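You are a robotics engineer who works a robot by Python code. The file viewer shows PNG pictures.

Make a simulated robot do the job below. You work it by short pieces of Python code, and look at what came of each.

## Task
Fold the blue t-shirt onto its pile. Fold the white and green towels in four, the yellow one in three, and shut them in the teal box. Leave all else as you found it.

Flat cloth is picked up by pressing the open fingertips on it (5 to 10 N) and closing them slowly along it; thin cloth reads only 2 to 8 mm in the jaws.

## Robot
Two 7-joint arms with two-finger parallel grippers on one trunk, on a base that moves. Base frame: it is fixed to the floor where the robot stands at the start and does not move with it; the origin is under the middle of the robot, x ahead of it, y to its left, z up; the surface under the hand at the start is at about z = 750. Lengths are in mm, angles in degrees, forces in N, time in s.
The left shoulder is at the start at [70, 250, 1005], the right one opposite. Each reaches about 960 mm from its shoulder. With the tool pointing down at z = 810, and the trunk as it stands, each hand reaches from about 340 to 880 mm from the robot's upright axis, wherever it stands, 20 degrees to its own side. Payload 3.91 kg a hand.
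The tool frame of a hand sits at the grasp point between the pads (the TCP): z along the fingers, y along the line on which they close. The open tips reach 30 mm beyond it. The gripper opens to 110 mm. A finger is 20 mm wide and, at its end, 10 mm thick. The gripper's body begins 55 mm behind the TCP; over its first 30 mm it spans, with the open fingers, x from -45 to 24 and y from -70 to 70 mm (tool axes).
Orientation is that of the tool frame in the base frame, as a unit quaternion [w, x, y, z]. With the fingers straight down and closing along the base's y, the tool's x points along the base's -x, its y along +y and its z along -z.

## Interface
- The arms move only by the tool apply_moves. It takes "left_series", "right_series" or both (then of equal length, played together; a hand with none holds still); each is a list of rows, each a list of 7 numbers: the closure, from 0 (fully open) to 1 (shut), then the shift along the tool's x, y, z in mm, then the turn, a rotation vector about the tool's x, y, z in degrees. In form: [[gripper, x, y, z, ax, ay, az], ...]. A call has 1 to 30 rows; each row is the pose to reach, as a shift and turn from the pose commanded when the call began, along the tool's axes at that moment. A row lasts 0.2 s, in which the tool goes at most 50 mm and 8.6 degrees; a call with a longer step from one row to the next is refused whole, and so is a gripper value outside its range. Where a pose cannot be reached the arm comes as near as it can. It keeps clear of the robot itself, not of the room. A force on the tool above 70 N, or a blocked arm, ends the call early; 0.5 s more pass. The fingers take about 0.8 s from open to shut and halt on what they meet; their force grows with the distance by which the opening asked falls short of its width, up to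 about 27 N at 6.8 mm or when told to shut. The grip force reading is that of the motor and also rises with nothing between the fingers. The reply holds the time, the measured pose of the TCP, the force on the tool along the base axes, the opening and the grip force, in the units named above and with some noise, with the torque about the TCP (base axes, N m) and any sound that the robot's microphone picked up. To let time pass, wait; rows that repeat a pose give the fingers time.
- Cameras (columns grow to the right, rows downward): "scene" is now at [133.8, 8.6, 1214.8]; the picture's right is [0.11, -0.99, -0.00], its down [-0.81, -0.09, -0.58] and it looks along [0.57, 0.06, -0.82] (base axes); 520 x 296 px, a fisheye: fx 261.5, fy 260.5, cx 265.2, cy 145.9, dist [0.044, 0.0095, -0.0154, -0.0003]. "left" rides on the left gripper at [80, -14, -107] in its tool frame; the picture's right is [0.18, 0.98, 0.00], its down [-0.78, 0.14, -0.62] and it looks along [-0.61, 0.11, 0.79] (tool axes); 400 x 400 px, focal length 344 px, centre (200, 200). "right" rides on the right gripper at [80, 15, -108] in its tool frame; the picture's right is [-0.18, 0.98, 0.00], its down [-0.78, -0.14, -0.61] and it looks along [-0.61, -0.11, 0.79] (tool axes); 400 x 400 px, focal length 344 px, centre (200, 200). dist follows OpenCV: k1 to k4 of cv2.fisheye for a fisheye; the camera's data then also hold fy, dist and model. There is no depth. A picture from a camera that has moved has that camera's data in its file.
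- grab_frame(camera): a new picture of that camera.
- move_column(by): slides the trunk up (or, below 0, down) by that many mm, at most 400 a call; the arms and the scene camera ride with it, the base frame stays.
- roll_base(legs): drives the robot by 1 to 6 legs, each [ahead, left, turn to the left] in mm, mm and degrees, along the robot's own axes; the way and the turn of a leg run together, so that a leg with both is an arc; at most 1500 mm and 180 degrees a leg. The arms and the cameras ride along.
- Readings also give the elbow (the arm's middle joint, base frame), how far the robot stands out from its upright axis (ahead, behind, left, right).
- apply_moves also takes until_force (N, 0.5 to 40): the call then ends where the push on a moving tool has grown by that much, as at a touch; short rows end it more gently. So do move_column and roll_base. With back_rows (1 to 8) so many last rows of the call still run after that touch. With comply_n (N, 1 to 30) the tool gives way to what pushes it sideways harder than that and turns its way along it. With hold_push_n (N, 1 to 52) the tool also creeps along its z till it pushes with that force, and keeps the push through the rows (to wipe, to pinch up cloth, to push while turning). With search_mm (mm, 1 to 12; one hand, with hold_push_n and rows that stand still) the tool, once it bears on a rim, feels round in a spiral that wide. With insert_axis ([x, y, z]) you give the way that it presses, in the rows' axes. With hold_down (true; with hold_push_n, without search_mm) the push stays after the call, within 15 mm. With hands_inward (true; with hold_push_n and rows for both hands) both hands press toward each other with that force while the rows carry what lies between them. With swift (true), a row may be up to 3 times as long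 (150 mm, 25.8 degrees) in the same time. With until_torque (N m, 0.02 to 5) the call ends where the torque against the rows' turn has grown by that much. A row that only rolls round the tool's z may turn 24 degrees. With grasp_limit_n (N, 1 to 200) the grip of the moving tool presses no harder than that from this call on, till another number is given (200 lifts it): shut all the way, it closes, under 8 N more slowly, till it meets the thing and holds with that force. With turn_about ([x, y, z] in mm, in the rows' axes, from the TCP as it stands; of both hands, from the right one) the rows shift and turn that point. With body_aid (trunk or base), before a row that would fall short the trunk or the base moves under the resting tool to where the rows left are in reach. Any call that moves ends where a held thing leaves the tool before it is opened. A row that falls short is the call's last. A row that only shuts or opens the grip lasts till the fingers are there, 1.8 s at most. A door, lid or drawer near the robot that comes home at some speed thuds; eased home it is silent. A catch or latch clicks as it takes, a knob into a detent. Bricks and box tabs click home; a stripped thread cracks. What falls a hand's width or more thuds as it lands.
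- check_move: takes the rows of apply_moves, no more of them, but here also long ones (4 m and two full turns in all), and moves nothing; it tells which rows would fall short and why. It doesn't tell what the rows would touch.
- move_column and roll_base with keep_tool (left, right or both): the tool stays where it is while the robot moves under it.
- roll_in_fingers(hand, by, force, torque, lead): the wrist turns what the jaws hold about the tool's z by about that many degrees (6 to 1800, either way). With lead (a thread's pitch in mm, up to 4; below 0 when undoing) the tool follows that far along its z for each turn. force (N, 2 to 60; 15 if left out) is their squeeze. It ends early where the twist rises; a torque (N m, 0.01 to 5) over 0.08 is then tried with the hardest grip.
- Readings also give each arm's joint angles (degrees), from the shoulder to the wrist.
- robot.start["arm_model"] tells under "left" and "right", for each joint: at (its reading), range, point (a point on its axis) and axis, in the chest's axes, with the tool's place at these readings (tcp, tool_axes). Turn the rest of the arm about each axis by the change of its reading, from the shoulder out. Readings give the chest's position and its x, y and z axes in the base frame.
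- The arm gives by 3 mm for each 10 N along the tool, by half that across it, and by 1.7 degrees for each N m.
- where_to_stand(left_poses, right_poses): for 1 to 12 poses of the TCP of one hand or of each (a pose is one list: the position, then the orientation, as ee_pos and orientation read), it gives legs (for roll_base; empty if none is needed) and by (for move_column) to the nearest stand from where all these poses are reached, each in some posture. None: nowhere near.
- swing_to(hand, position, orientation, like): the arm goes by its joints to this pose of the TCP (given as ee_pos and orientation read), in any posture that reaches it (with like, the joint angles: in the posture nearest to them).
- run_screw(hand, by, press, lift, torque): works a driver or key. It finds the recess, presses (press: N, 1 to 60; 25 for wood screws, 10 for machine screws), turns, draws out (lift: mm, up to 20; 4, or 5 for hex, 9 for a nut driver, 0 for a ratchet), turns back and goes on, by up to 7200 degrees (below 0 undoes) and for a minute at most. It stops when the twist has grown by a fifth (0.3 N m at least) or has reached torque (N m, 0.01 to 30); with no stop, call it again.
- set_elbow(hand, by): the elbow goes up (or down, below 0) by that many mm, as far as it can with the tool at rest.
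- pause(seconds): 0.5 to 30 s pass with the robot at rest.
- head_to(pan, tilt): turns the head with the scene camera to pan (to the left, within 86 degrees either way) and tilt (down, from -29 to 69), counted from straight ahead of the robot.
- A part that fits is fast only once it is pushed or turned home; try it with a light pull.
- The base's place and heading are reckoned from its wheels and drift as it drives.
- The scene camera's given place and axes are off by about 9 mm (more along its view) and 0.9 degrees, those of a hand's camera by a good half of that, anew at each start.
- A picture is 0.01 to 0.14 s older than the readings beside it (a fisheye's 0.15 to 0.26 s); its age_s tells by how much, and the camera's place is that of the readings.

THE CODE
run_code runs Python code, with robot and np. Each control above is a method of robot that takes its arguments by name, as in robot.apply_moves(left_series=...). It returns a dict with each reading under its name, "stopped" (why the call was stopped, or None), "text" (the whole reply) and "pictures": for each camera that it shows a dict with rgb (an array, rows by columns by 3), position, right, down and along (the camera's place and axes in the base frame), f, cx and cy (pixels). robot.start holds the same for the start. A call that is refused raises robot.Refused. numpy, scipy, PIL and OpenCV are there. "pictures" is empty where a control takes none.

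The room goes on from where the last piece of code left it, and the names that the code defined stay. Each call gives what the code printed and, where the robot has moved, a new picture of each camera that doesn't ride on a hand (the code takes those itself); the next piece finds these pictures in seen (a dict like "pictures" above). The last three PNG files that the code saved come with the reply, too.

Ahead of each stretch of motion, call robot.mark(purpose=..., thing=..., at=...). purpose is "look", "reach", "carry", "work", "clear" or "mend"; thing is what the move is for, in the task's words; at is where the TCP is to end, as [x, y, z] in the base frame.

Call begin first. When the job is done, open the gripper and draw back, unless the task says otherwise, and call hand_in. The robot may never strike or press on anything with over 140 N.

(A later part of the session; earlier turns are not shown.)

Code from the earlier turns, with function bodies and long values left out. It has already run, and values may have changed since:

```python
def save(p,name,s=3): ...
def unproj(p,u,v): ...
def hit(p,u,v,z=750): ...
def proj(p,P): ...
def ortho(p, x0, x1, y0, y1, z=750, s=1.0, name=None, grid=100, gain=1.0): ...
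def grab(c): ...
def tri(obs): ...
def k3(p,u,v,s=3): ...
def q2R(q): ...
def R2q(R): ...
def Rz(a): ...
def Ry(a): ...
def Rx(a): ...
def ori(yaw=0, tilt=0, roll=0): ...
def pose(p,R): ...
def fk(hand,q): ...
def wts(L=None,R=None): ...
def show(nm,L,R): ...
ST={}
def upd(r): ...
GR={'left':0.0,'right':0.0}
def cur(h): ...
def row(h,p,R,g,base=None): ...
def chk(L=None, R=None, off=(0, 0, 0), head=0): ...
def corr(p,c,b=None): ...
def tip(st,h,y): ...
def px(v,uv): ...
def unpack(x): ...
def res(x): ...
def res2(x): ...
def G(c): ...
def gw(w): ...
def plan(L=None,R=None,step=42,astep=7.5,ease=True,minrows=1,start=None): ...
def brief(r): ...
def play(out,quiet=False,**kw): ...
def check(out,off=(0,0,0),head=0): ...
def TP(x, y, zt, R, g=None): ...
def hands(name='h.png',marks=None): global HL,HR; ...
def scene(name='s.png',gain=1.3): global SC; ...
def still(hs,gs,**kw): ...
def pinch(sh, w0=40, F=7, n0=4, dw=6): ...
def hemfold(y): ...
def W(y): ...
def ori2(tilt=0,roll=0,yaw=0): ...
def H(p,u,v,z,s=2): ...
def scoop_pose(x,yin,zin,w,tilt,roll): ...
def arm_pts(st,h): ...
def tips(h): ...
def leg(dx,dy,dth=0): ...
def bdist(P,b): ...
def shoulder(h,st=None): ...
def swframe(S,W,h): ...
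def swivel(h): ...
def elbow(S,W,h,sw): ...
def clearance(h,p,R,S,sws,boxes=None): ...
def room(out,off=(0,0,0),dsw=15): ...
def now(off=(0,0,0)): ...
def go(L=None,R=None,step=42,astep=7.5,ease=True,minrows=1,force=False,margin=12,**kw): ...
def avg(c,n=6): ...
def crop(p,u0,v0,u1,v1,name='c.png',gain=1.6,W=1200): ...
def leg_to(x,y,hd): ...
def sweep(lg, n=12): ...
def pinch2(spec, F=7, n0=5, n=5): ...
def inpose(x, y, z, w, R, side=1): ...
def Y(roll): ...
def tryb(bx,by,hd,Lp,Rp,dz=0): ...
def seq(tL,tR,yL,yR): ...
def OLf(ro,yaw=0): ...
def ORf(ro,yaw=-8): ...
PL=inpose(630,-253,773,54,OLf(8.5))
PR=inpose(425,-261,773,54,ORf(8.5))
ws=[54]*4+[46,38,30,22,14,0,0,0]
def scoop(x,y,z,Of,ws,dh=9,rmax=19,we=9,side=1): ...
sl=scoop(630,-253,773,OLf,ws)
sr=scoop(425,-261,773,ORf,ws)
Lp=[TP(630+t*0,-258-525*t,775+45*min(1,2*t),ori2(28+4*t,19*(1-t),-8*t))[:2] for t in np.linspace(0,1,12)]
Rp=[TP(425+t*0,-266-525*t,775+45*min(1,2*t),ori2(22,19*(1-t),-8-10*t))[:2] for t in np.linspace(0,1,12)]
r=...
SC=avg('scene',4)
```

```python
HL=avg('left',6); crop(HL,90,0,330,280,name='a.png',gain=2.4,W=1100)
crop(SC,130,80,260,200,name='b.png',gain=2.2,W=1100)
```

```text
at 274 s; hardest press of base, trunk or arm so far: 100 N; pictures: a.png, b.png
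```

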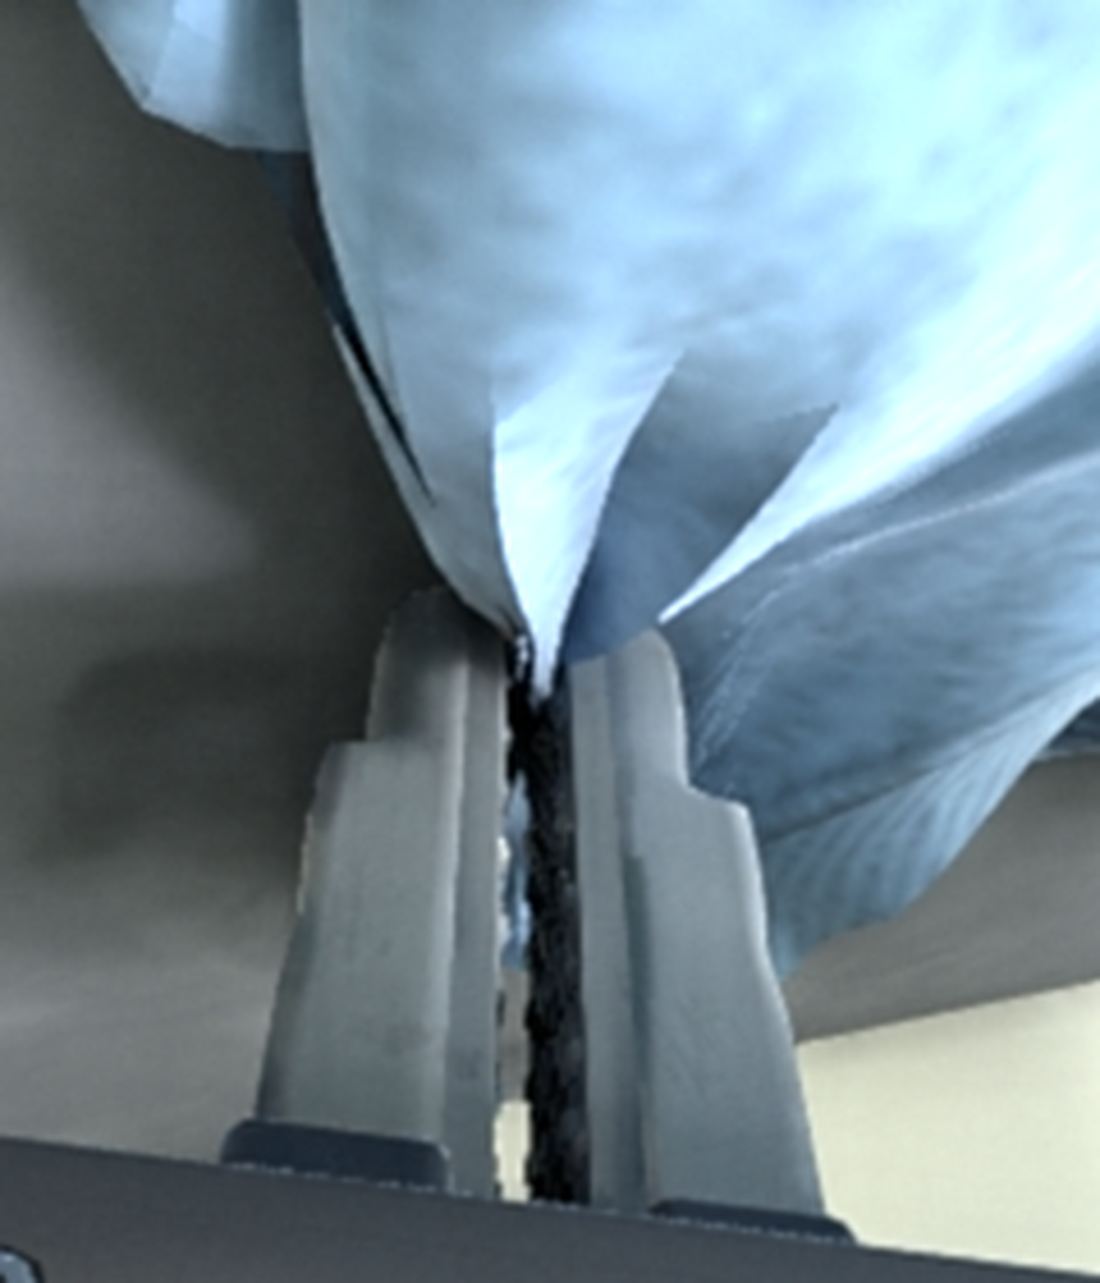

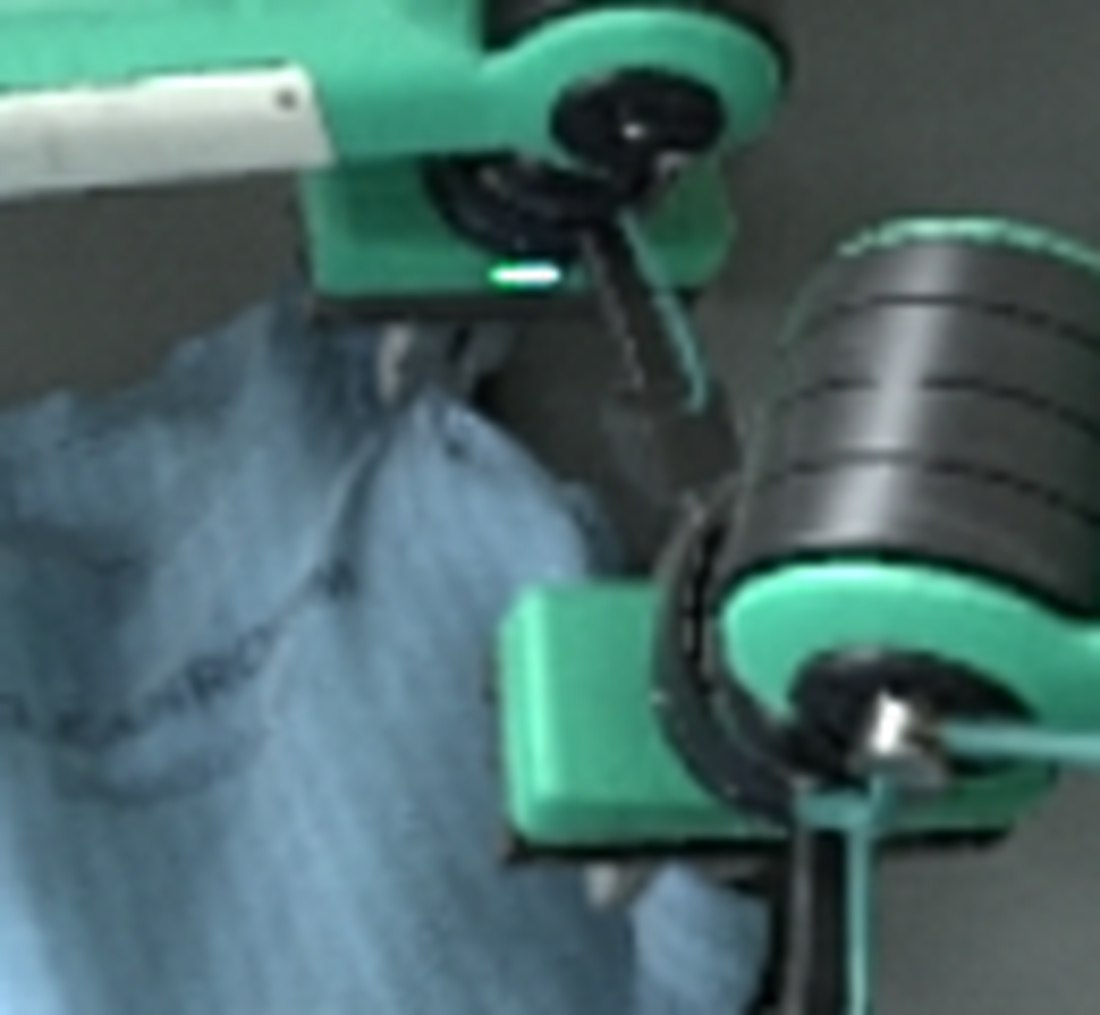

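```python
robot.mark(purpose='carry',thing='blue t-shirt',at=[616,-783,845])
r=go([TP(633,-258,778,OLf(17),1),TP(634,-290,800,OLf(12),1)],[TP(429,-266,776,ORf(17),1),TP(429,-296,798,ORf(12),1)],step=20,grasp_limit_n=200)
hands(); SC=avg('scene',4); save({'rgb':np.clip(SC['rgb']*1.4,0,255)},'s.png')
```

```text
t=275.3 stop=None
 left p=[620.6, -294.6, 823.6] F=[-1.5, 0.5, -0.2] w=3.6 gf=26.8 q=[82, 72, -82, 123, 63, -109, 100] elb=[619, 32, 982]
 right p=[417.3, -299.1, 823.5] F=[0.5, 0.5, 0.1] w=7.7 gf=15.3 q=[96, -10, -94, 99, -100, 64, -113] elb=[98, -602, 1036]
 chest [-16.0, -133.0, 998.7] base [-18.9, -130.7, -57.1]
 left joints allow a turn about the tool's z of: [270.0, -70.0] | right joints allow a turn about the tool's z of: [300.0, -60.0] | hardest press of base, trunk or arm so far: 100 N | stops so far: 1
at 276 s; hardest press of base, trunk or arm so far: 100 N; pictures: scene, h.png, s.png
```

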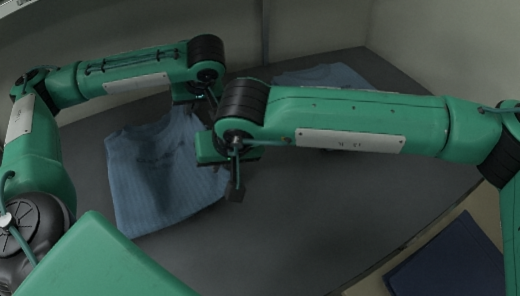

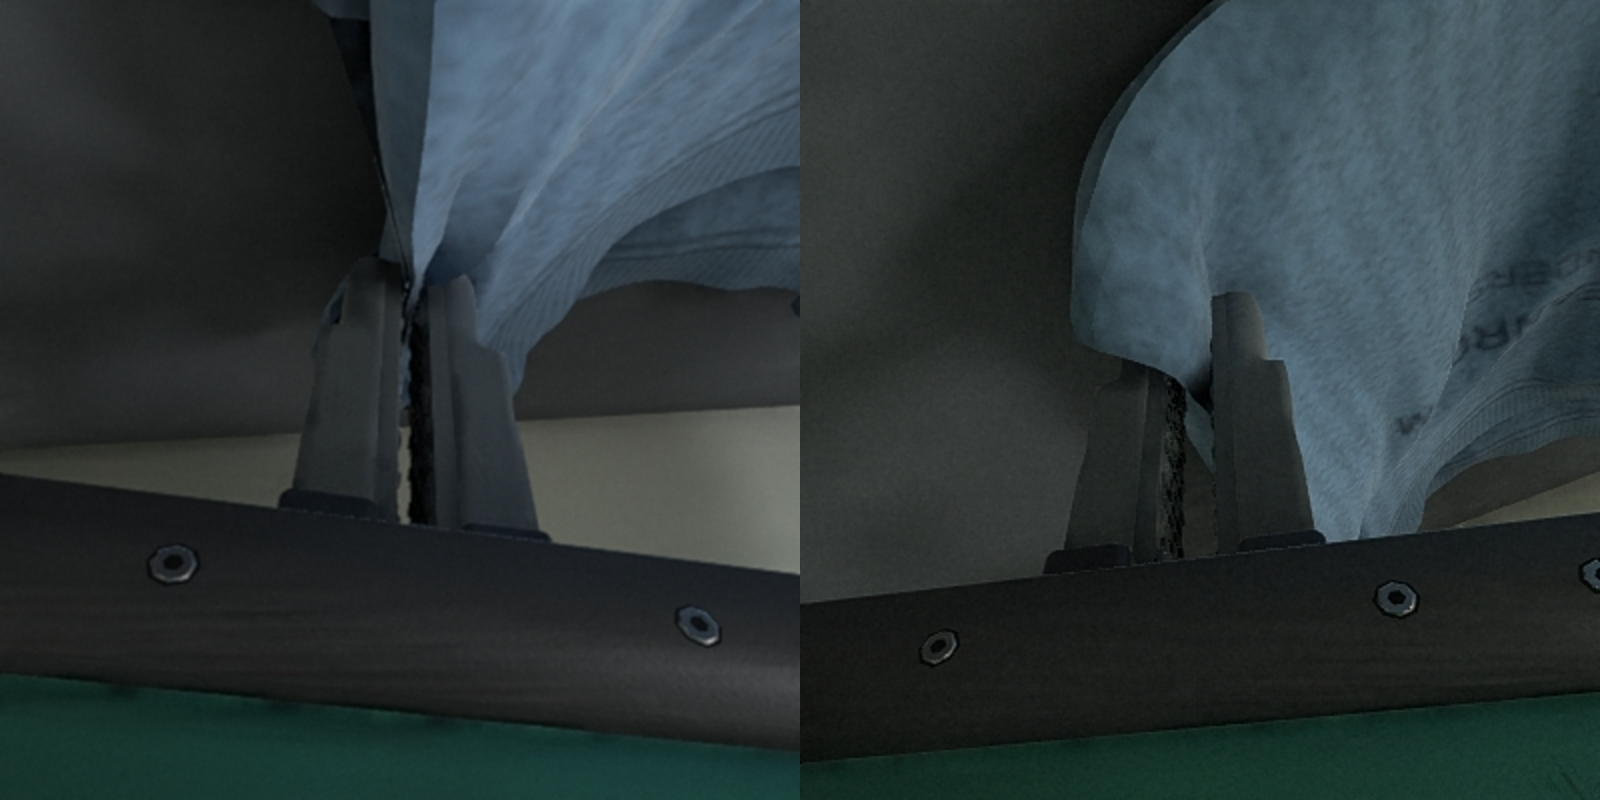

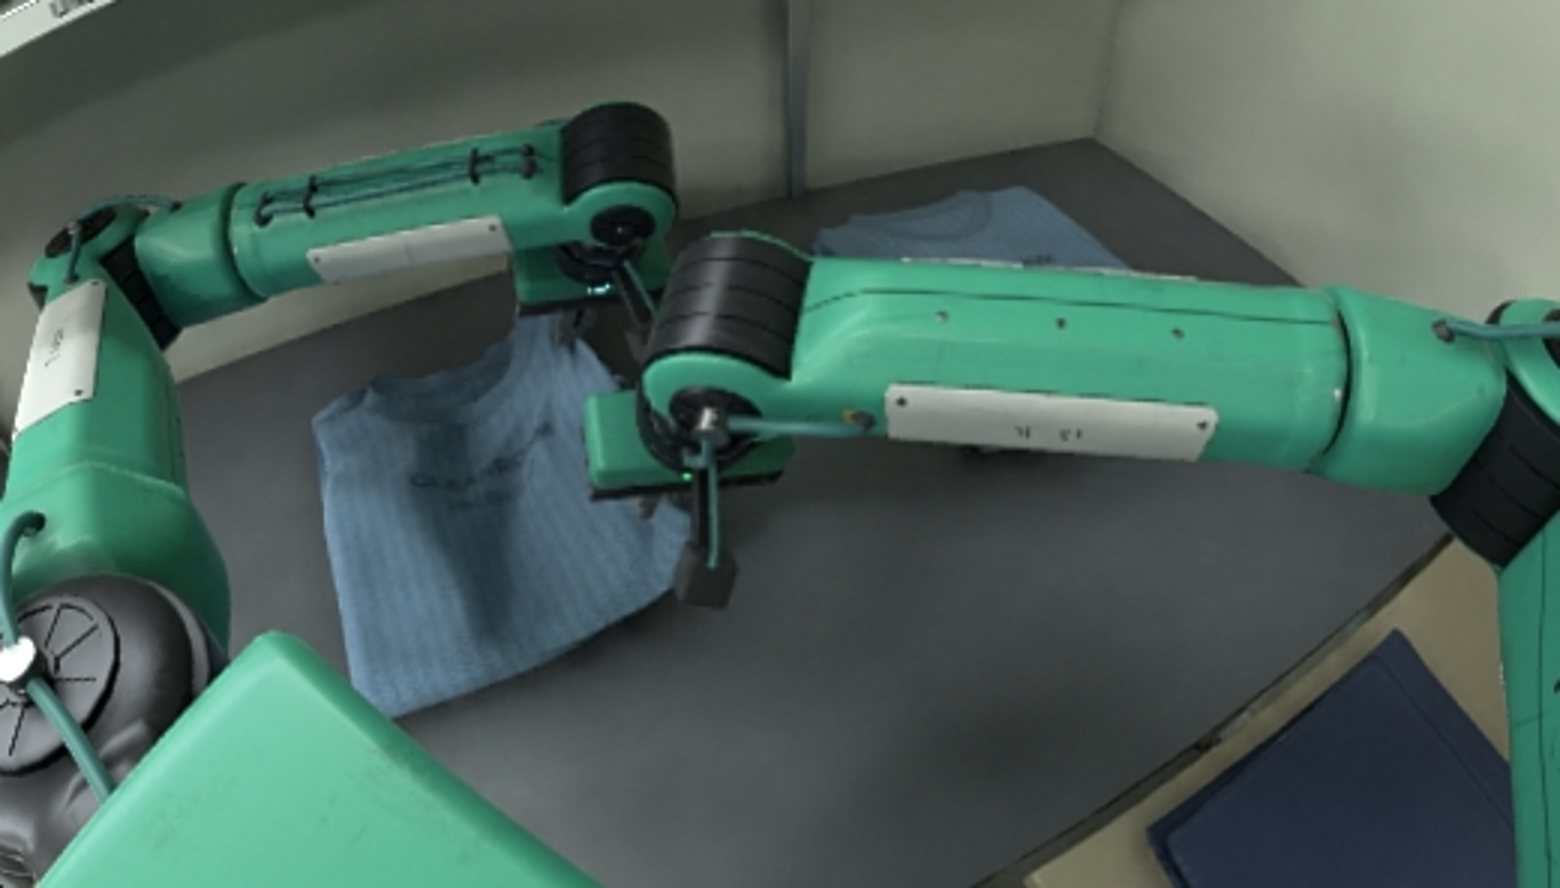

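```python
L=[TP(634,-420,825,ori2(28,8,-2),1),TP(634,-540,845,ori2(29,5,-4),1),TP(634,-640,843,ori2(30,3,-6),1)]
R=[TP(429,-428,825,ori2(22,8,-11),1),TP(429,-548,845,ori2(22,5,-13),1),TP(429,-648,843,ori2(22,3,-15),1)]
out=plan(L,R,step=30); print(len(out['left']),check(out),room(out),room(out,dsw=6))
r=go(L,R,step=30,margin=-5) if min(v[0] for v in room(out,dsw=8).values())>25 else None
hands(); SC=avg('scene',4); save({'rgb':np.clip(SC['rgb']*1.4,0,255)},'s.png')
```

```text
13 every row is in reach {'left': (22, 'upper/shelf', 5), 'right': (102, 'upper/rshelf', 11)} {'left': (63, 'upper/shelf', 7), 'right': (107, 'upper/rshelf', 11)}
t=278.6 stop=None
 left p=[619.3, -640.4, 867.9] F=[-1.7, 0.5, 0.0] w=3.6 gf=26.4 q=[91, 27, -86, 70, 59, -99, 90] elb=[565, -269, 1007]
 right p=[416.5, -647.5, 868.1] F=[0.8, 0.6, 0.1] w=7.7 gf=14.1 q=[97, 11, -93, 80, -91, 68, -151] elb=[-25, -688, 1048]
 chest [-16.4, -135.0, 998.6] base [-18.9, -130.6, -57.1]
 left joints allow a turn about the tool's z of: [260.0, -140.0] | right joints allow a turn about the tool's z of: [320.0, -20.0] | hardest press of base, trunk or arm so far: 100 N | stops so far: 1
at 279 s; hardest press of base, trunk or arm so far: 100 N; pictures: scene, h.png, s.png
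```

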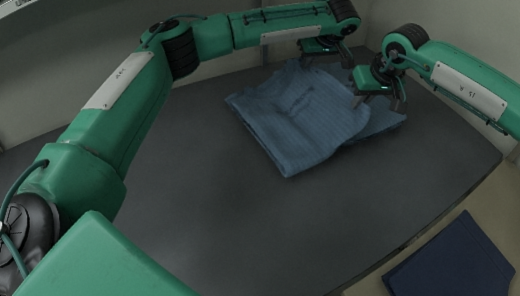

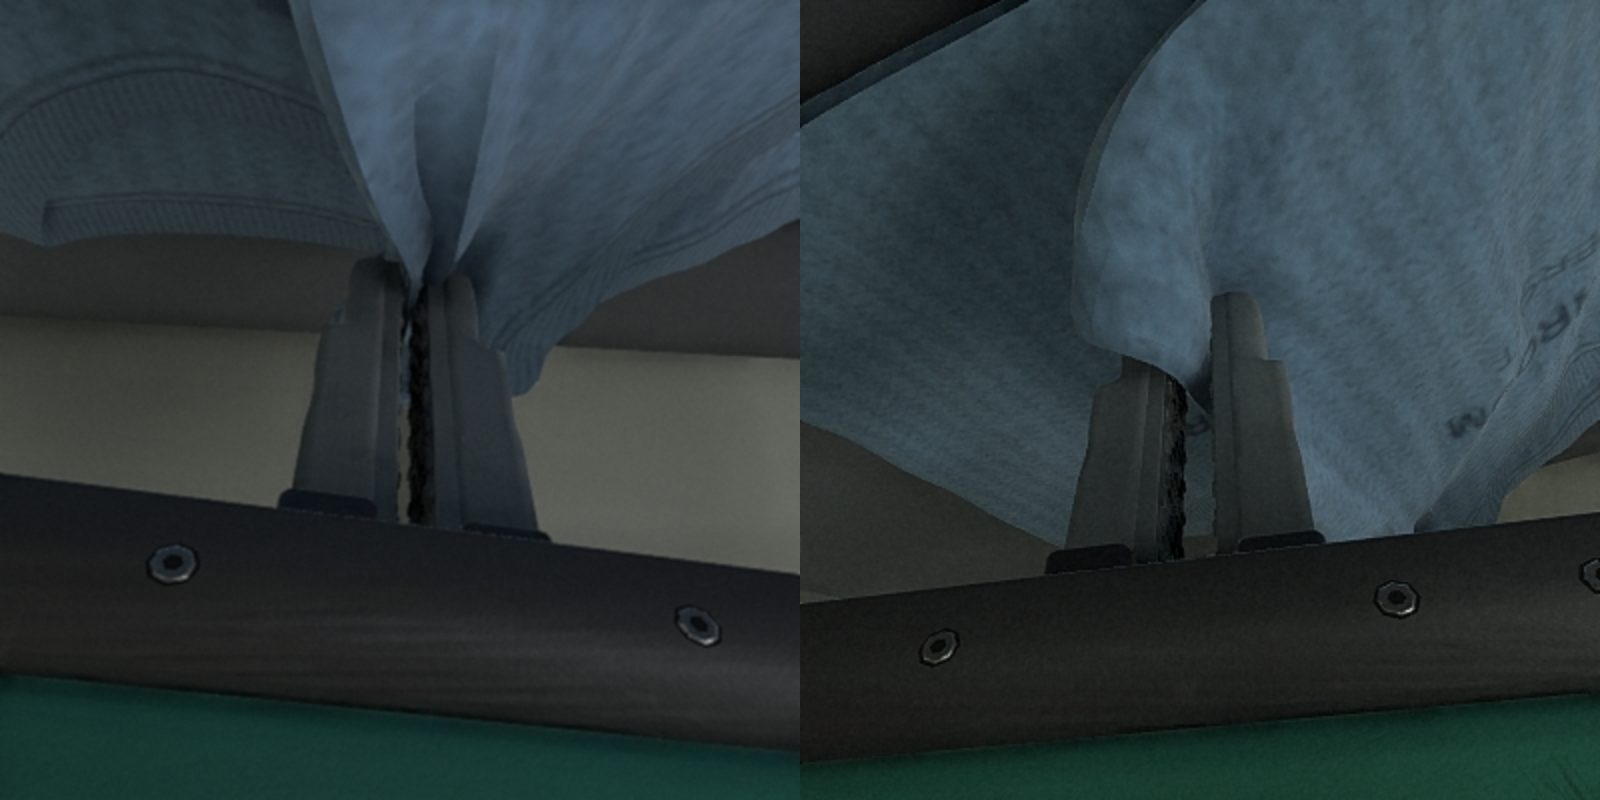

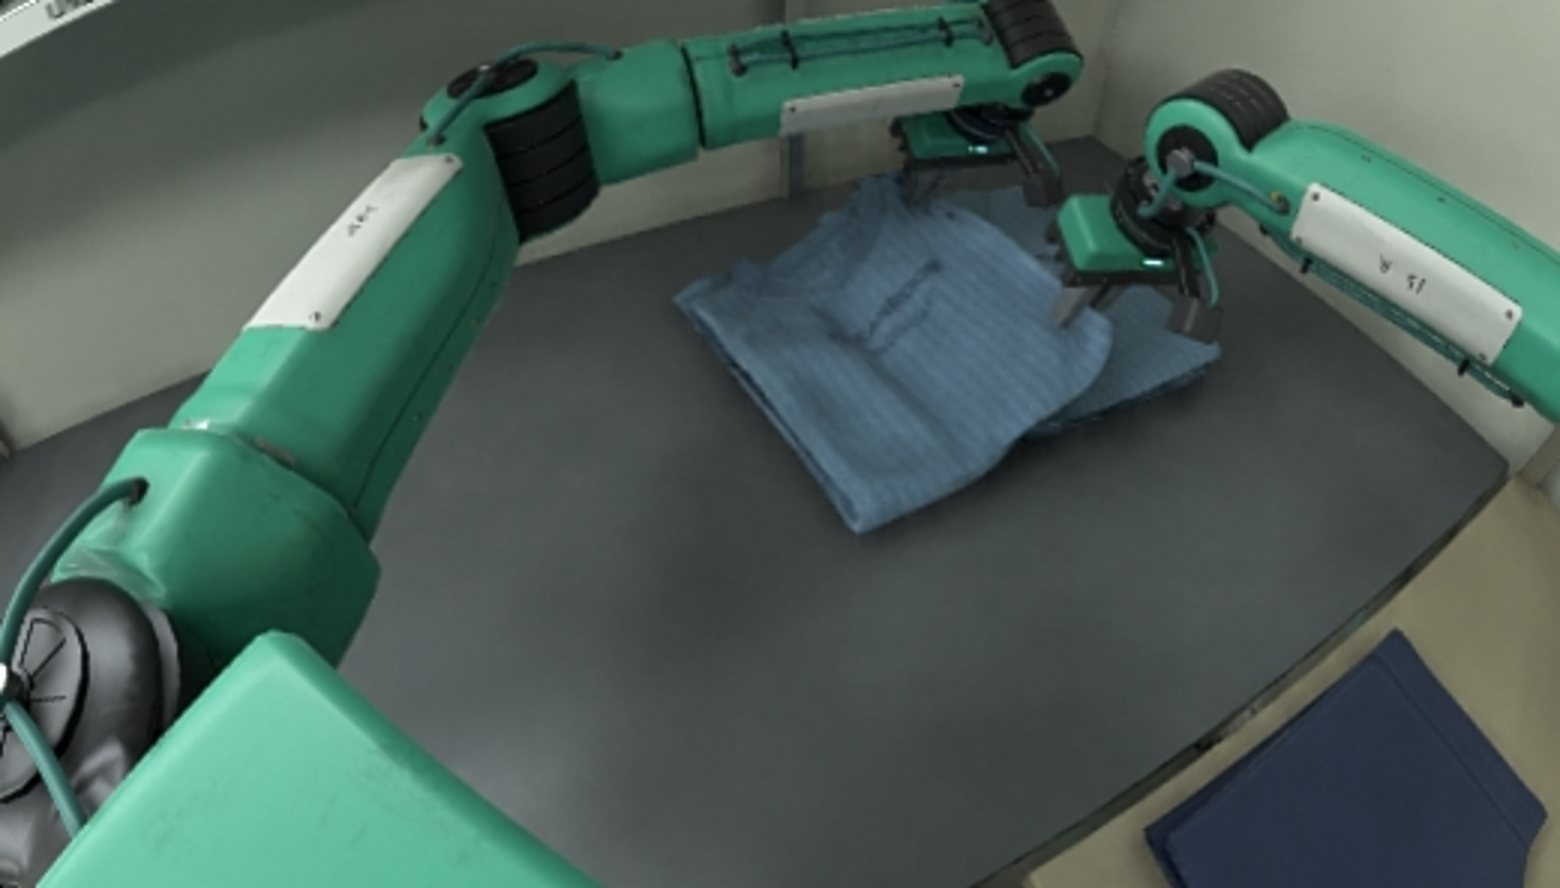

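```python
for ro in (12,8,4,0):
    L=[TP(634,-720,838,ori2(31,ro/2+1,-7),1),TP(634,-783,826,ori2(33,ro,-8),1)]
    R=[TP(429,-728,838,ori2(22,5,-19),1),TP(429,-792,826,ori2(22,10,-22),1)]
    out=plan(L,R,step=25); c=check(out); print(ro,c[:200],room(out))
    if 'every row' in c: break
if 'every row' in c:
    r=go(L,R,step=25)
    hands(); SC=avg('scene',4); crop(SC,220,20,440,180,name='s.png',gain=1.6)
    ortho(SC,280,800,-920,-440,z=808,s=2,name='o.png',gain=1.6,grid=50)
```

```text
12 left hand would fall short: row 6, 7 (row 6: the arm is stretched; short by 19.0 mm and 2.0 degrees; no clear posture reaches the last pose from here; it does with the base 100.0 mm ahead and 0.0 to t {'left': (43, 'upper/shelf', 0), 'right': (98, 'fore/rshelf', 5)}
8 left hand would fall short: row 6, 7 (row 6: the arm is stretched; short by 10.0 mm and 1.0 degrees; no clear posture reaches the last pose from here; it does with the base 100.0 mm ahead and 0.0 to t {'left': (43, 'upper/shelf', 0), 'right': (98, 'fore/rshelf', 5)}
4 left hand would fall short: row 7 (row 7: the arm is stretched; short by 9.0 mm and 0.0 degrees; no clear posture reaches the last pose from here; it does with the base 100.0 mm ahead and 0.0 to the l {'left': (43, 'upper/shelf', 0), 'right': (98, 'fore/rshelf', 5)}
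0 every row is in reach {'left': (42, 'upper/shelf', 0), 'right': (98, 'fore/rshelf', 5)}
t=280.9 stop=None
 left p=[618.0, -782.8, 851.7] F=[-1.7, 0.5, 0.1] w=3.6 gf=27.0 q=[90, -2, -85, 20, 54, -81, 73] elb=[420, -405, 1004]
 right p=[416.9, -792.5, 852.6] F=[0.9, 0.8, 0.2] w=7.7 gf=14.1 q=[92, 11, -89, 55, -83, 69, -170] elb=[-20, -689, 1014]
 chest [-16.6, -135.5, 998.6] base [-18.9, -130.6, -57.1]
 left joints allow a turn about the tool's z of: [240.0, -100.0] | right joints allow a turn about the tool's z of: [350.0, 0.0] | hardest press of base, trunk or arm so far: 100 N | stops so far: 1
at 281 s; hardest press of base, trunk or arm so far: 100 N; pictures: scene, h.png, s.png, o.png
```

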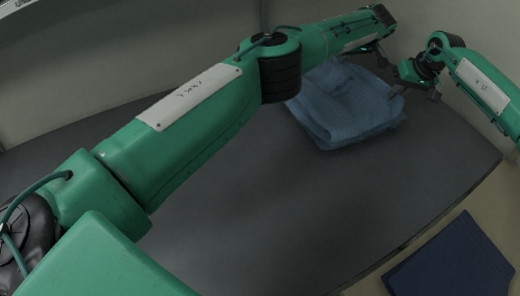

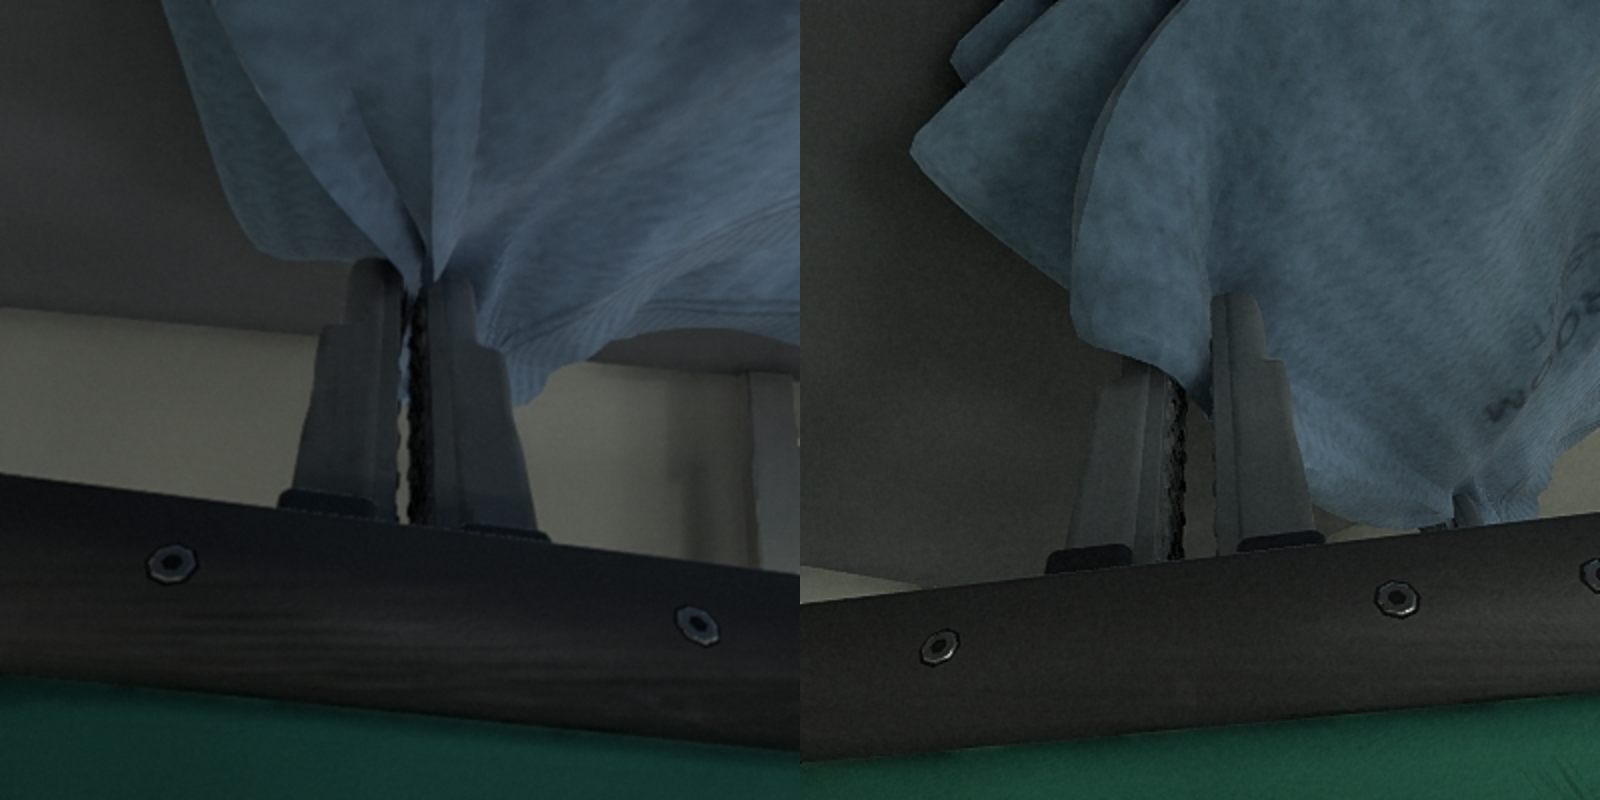

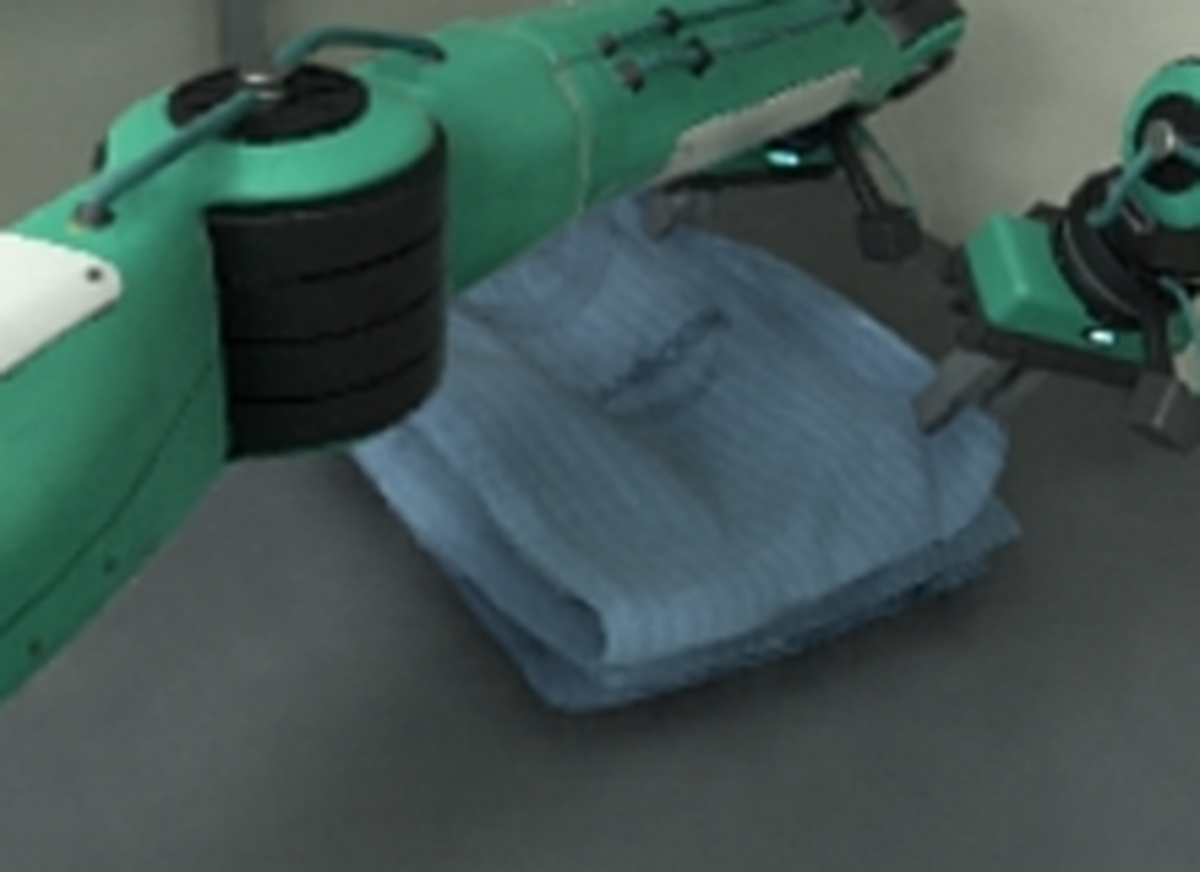

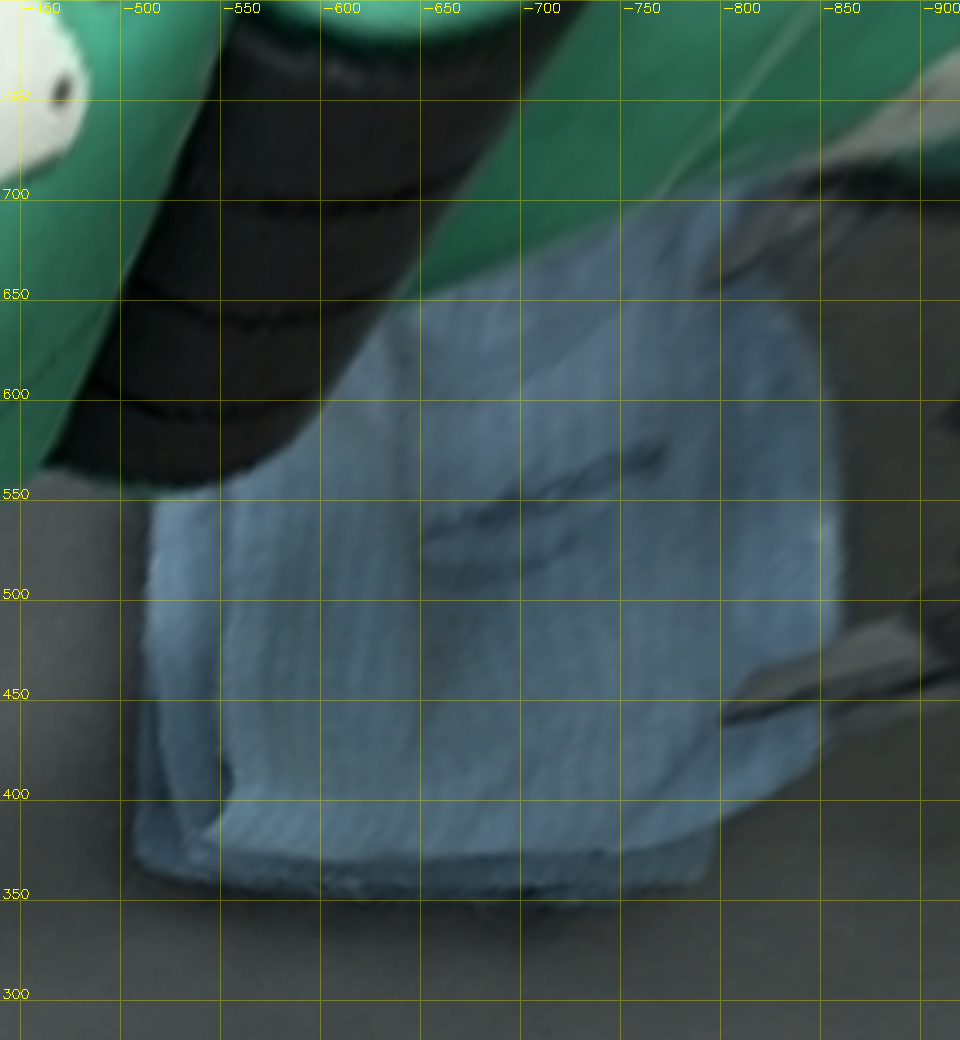

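```python
L1=[TP(634,-788,819,ori2(33,-2,-8),1)]; R1=[TP(428,-797,818,ori2(22,8,-24),1)]
L=[inpose(634,-790,818,20,ori2(33,-5,-8)),inpose(634,-808,816,22,ori2(34,-11,-8)),inpose(634,-830,817,22,ori2(35,-18,-8)),inpose(625,-825,870,22,ori2(35,-18,-8))]
R=[inpose(429,-796,818,24,ori2(22,2,-27)),inpose(427,-816,815,24,ori2(22,-4,-31)),inpose(425,-842,816,24,ori2(22,-8,-35)),inpose(415,-835,870,24,ori2(22,-8,-35))]
out=plan(L1+L,R1+R,step=14); print(len(out['left']),check(out),room(out))
```

```text
10 every row is in reach {'left': (85, 'fore/shelf', 9), 'right': (91, 'fore/rshelf', 9)}
at 281 s; hardest press of base, trunk or arm so far: 100 N; pictures: scene
```

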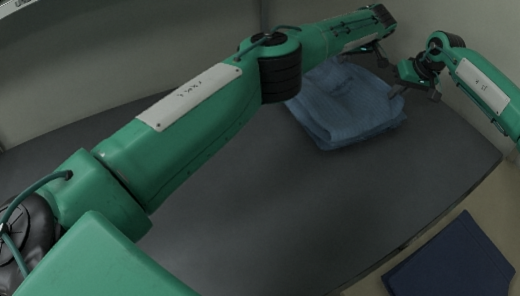

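```python
r=go(L1,R1,step=14,quiet=True)
robot.mark(purpose='clear',thing='blue t-shirt',at=[540,-600,920])
still(['left','right'],[gw(18)])
r=go(L,R,step=14,minrows=7,quiet=True)
hands('a.png')
r=go([TP(540,-600,890,ori2(25,-5,-15),gw(30))],[TP(330,-800,900,ori2(15,0,-35),gw(30))],margin=5)
hands(); SC=avg('scene',6); crop(SC,220,20,440,180,name='s.png',gain=1.6)
```

```text
Traceback (most recent call last):
  File "code93", line 6, in <module>
    r=go([TP(540,-600,890,ori2(25,-5,-15),gw(30))],[TP(330,-800,900,ori2(15,0,-35),gw(30))],margin=5)
  File "code49", line 35, in go
    if min(v[0] for v in rm.values())<margin: raise RuntimeError('room '+str(rm))
                                              ^^^^^^^^^^^^^^^^^^^^^^^^^^^^^^^^^^^
RuntimeError: room {'left': (-6, 'upper/shelf', 6), 'right': (47, 'fore/rshelf', 6)}
at 286 s; hardest press of base, trunk or arm so far: 100 N; pictures: scene, a.png
```

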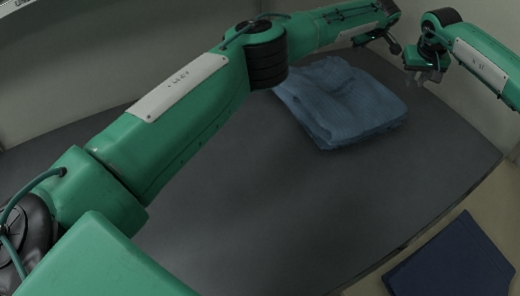

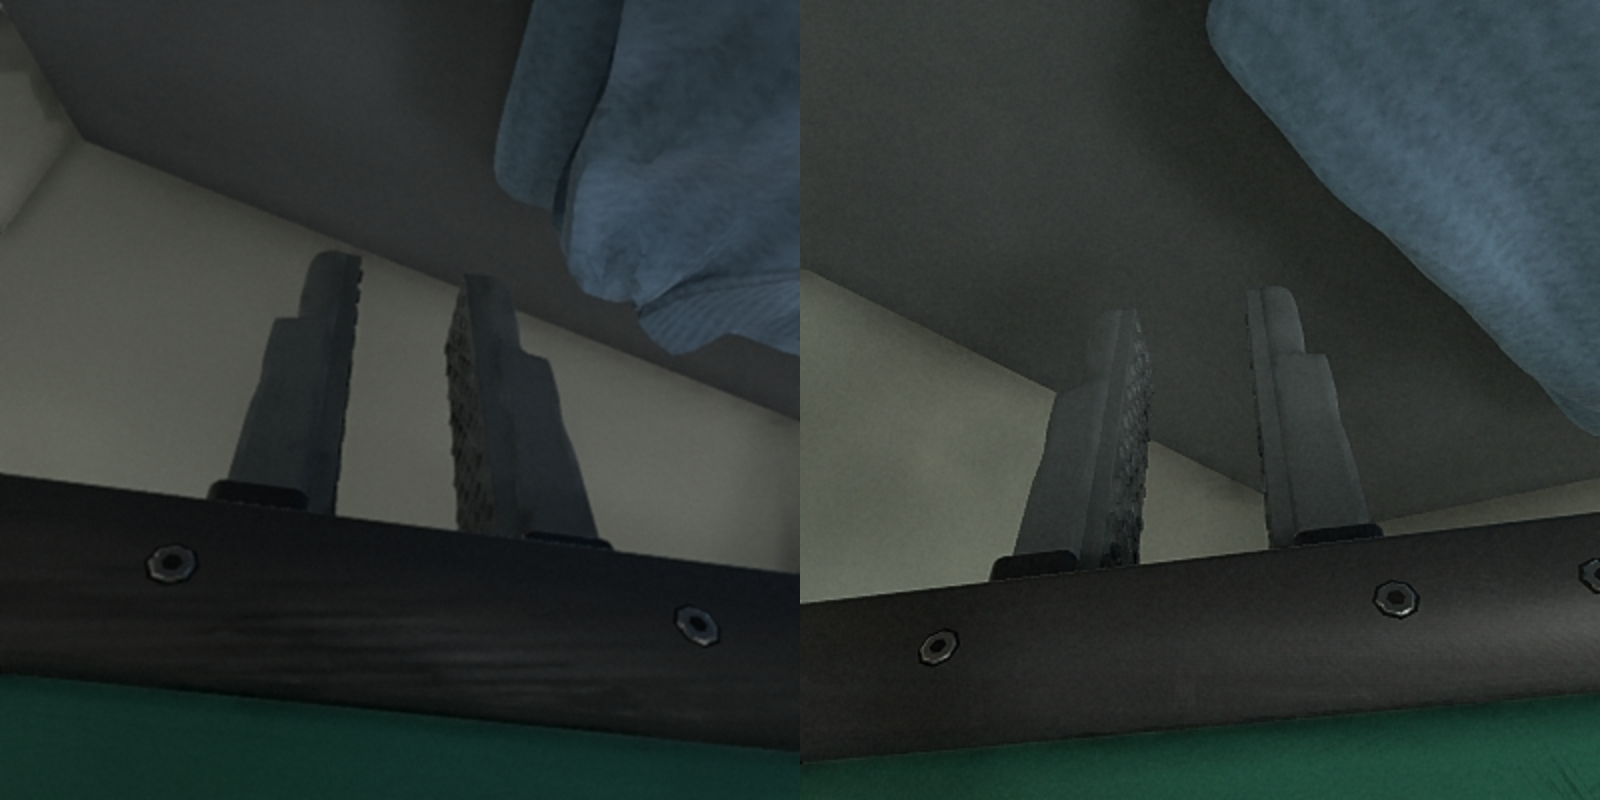

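```python
print(ST['left_elbow'],swivel('left'),now())
L=[TP(605,-660,868,ori2(32,-16,-10),gw(30)),TP(590,-480,862,ori2(30,-15,-10),gw(30))]
out=plan(L,None); print(check(out),room(out),room(out,dsw=8))
if min(v[0] for v in room(out,dsw=8).values())>15:
    r=go(L,None,margin=-40)
    print(swivel('left'),now())
hands(); SC=avg('scene',6); crop(SC,220,20,440,180,name='s.png',gain=1.6)
ortho(SC,280,800,-920,-440,z=808,s=2,name='o.png',gain=1.6,grid=50)
```

```text
[442.9, -391.1, 1019.0] -2.1479820097134 {'left': (88, 'fore/shelf'), 'right': (94, 'fore/rshelf')}
every row is in reach {'left': (3, 'upper/shelf', 9)} {'left': (40, 'upper/shelf', 9)}
t=289.4 stop=None
 left p=[577.2, -470.8, 886.4] F=[-0.9, 0.4, -0.3] w=28.8 gf=0.0 q=[91, 57, -83, 116, 60, -91, 108] elb=[628, -69, 1004]
 right p=[402.7, -834.5, 898.1] F=[0.2, 0.2, 0.1] w=23.5 gf=0.1 q=[100, 8, -99, 53, -94, 73, -156] elb=[-3, -674, 1069]
 chest [-16.2, -134.6, 998.6] base [-18.9, -130.6, -57.1]
 left joints allow a turn about the tool's z of: [290.0, -70.0] | hardest press of base, trunk or arm so far: 100 N | stops so far: 1
-3.7306529870376384 {'left': (79, 'fore/shelf'), 'right': (95, 'fore/rshelf')}
at 289 s; hardest press of base, trunk or arm so far: 100 N; pictures: scene, h.png, s.png, o.png
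```

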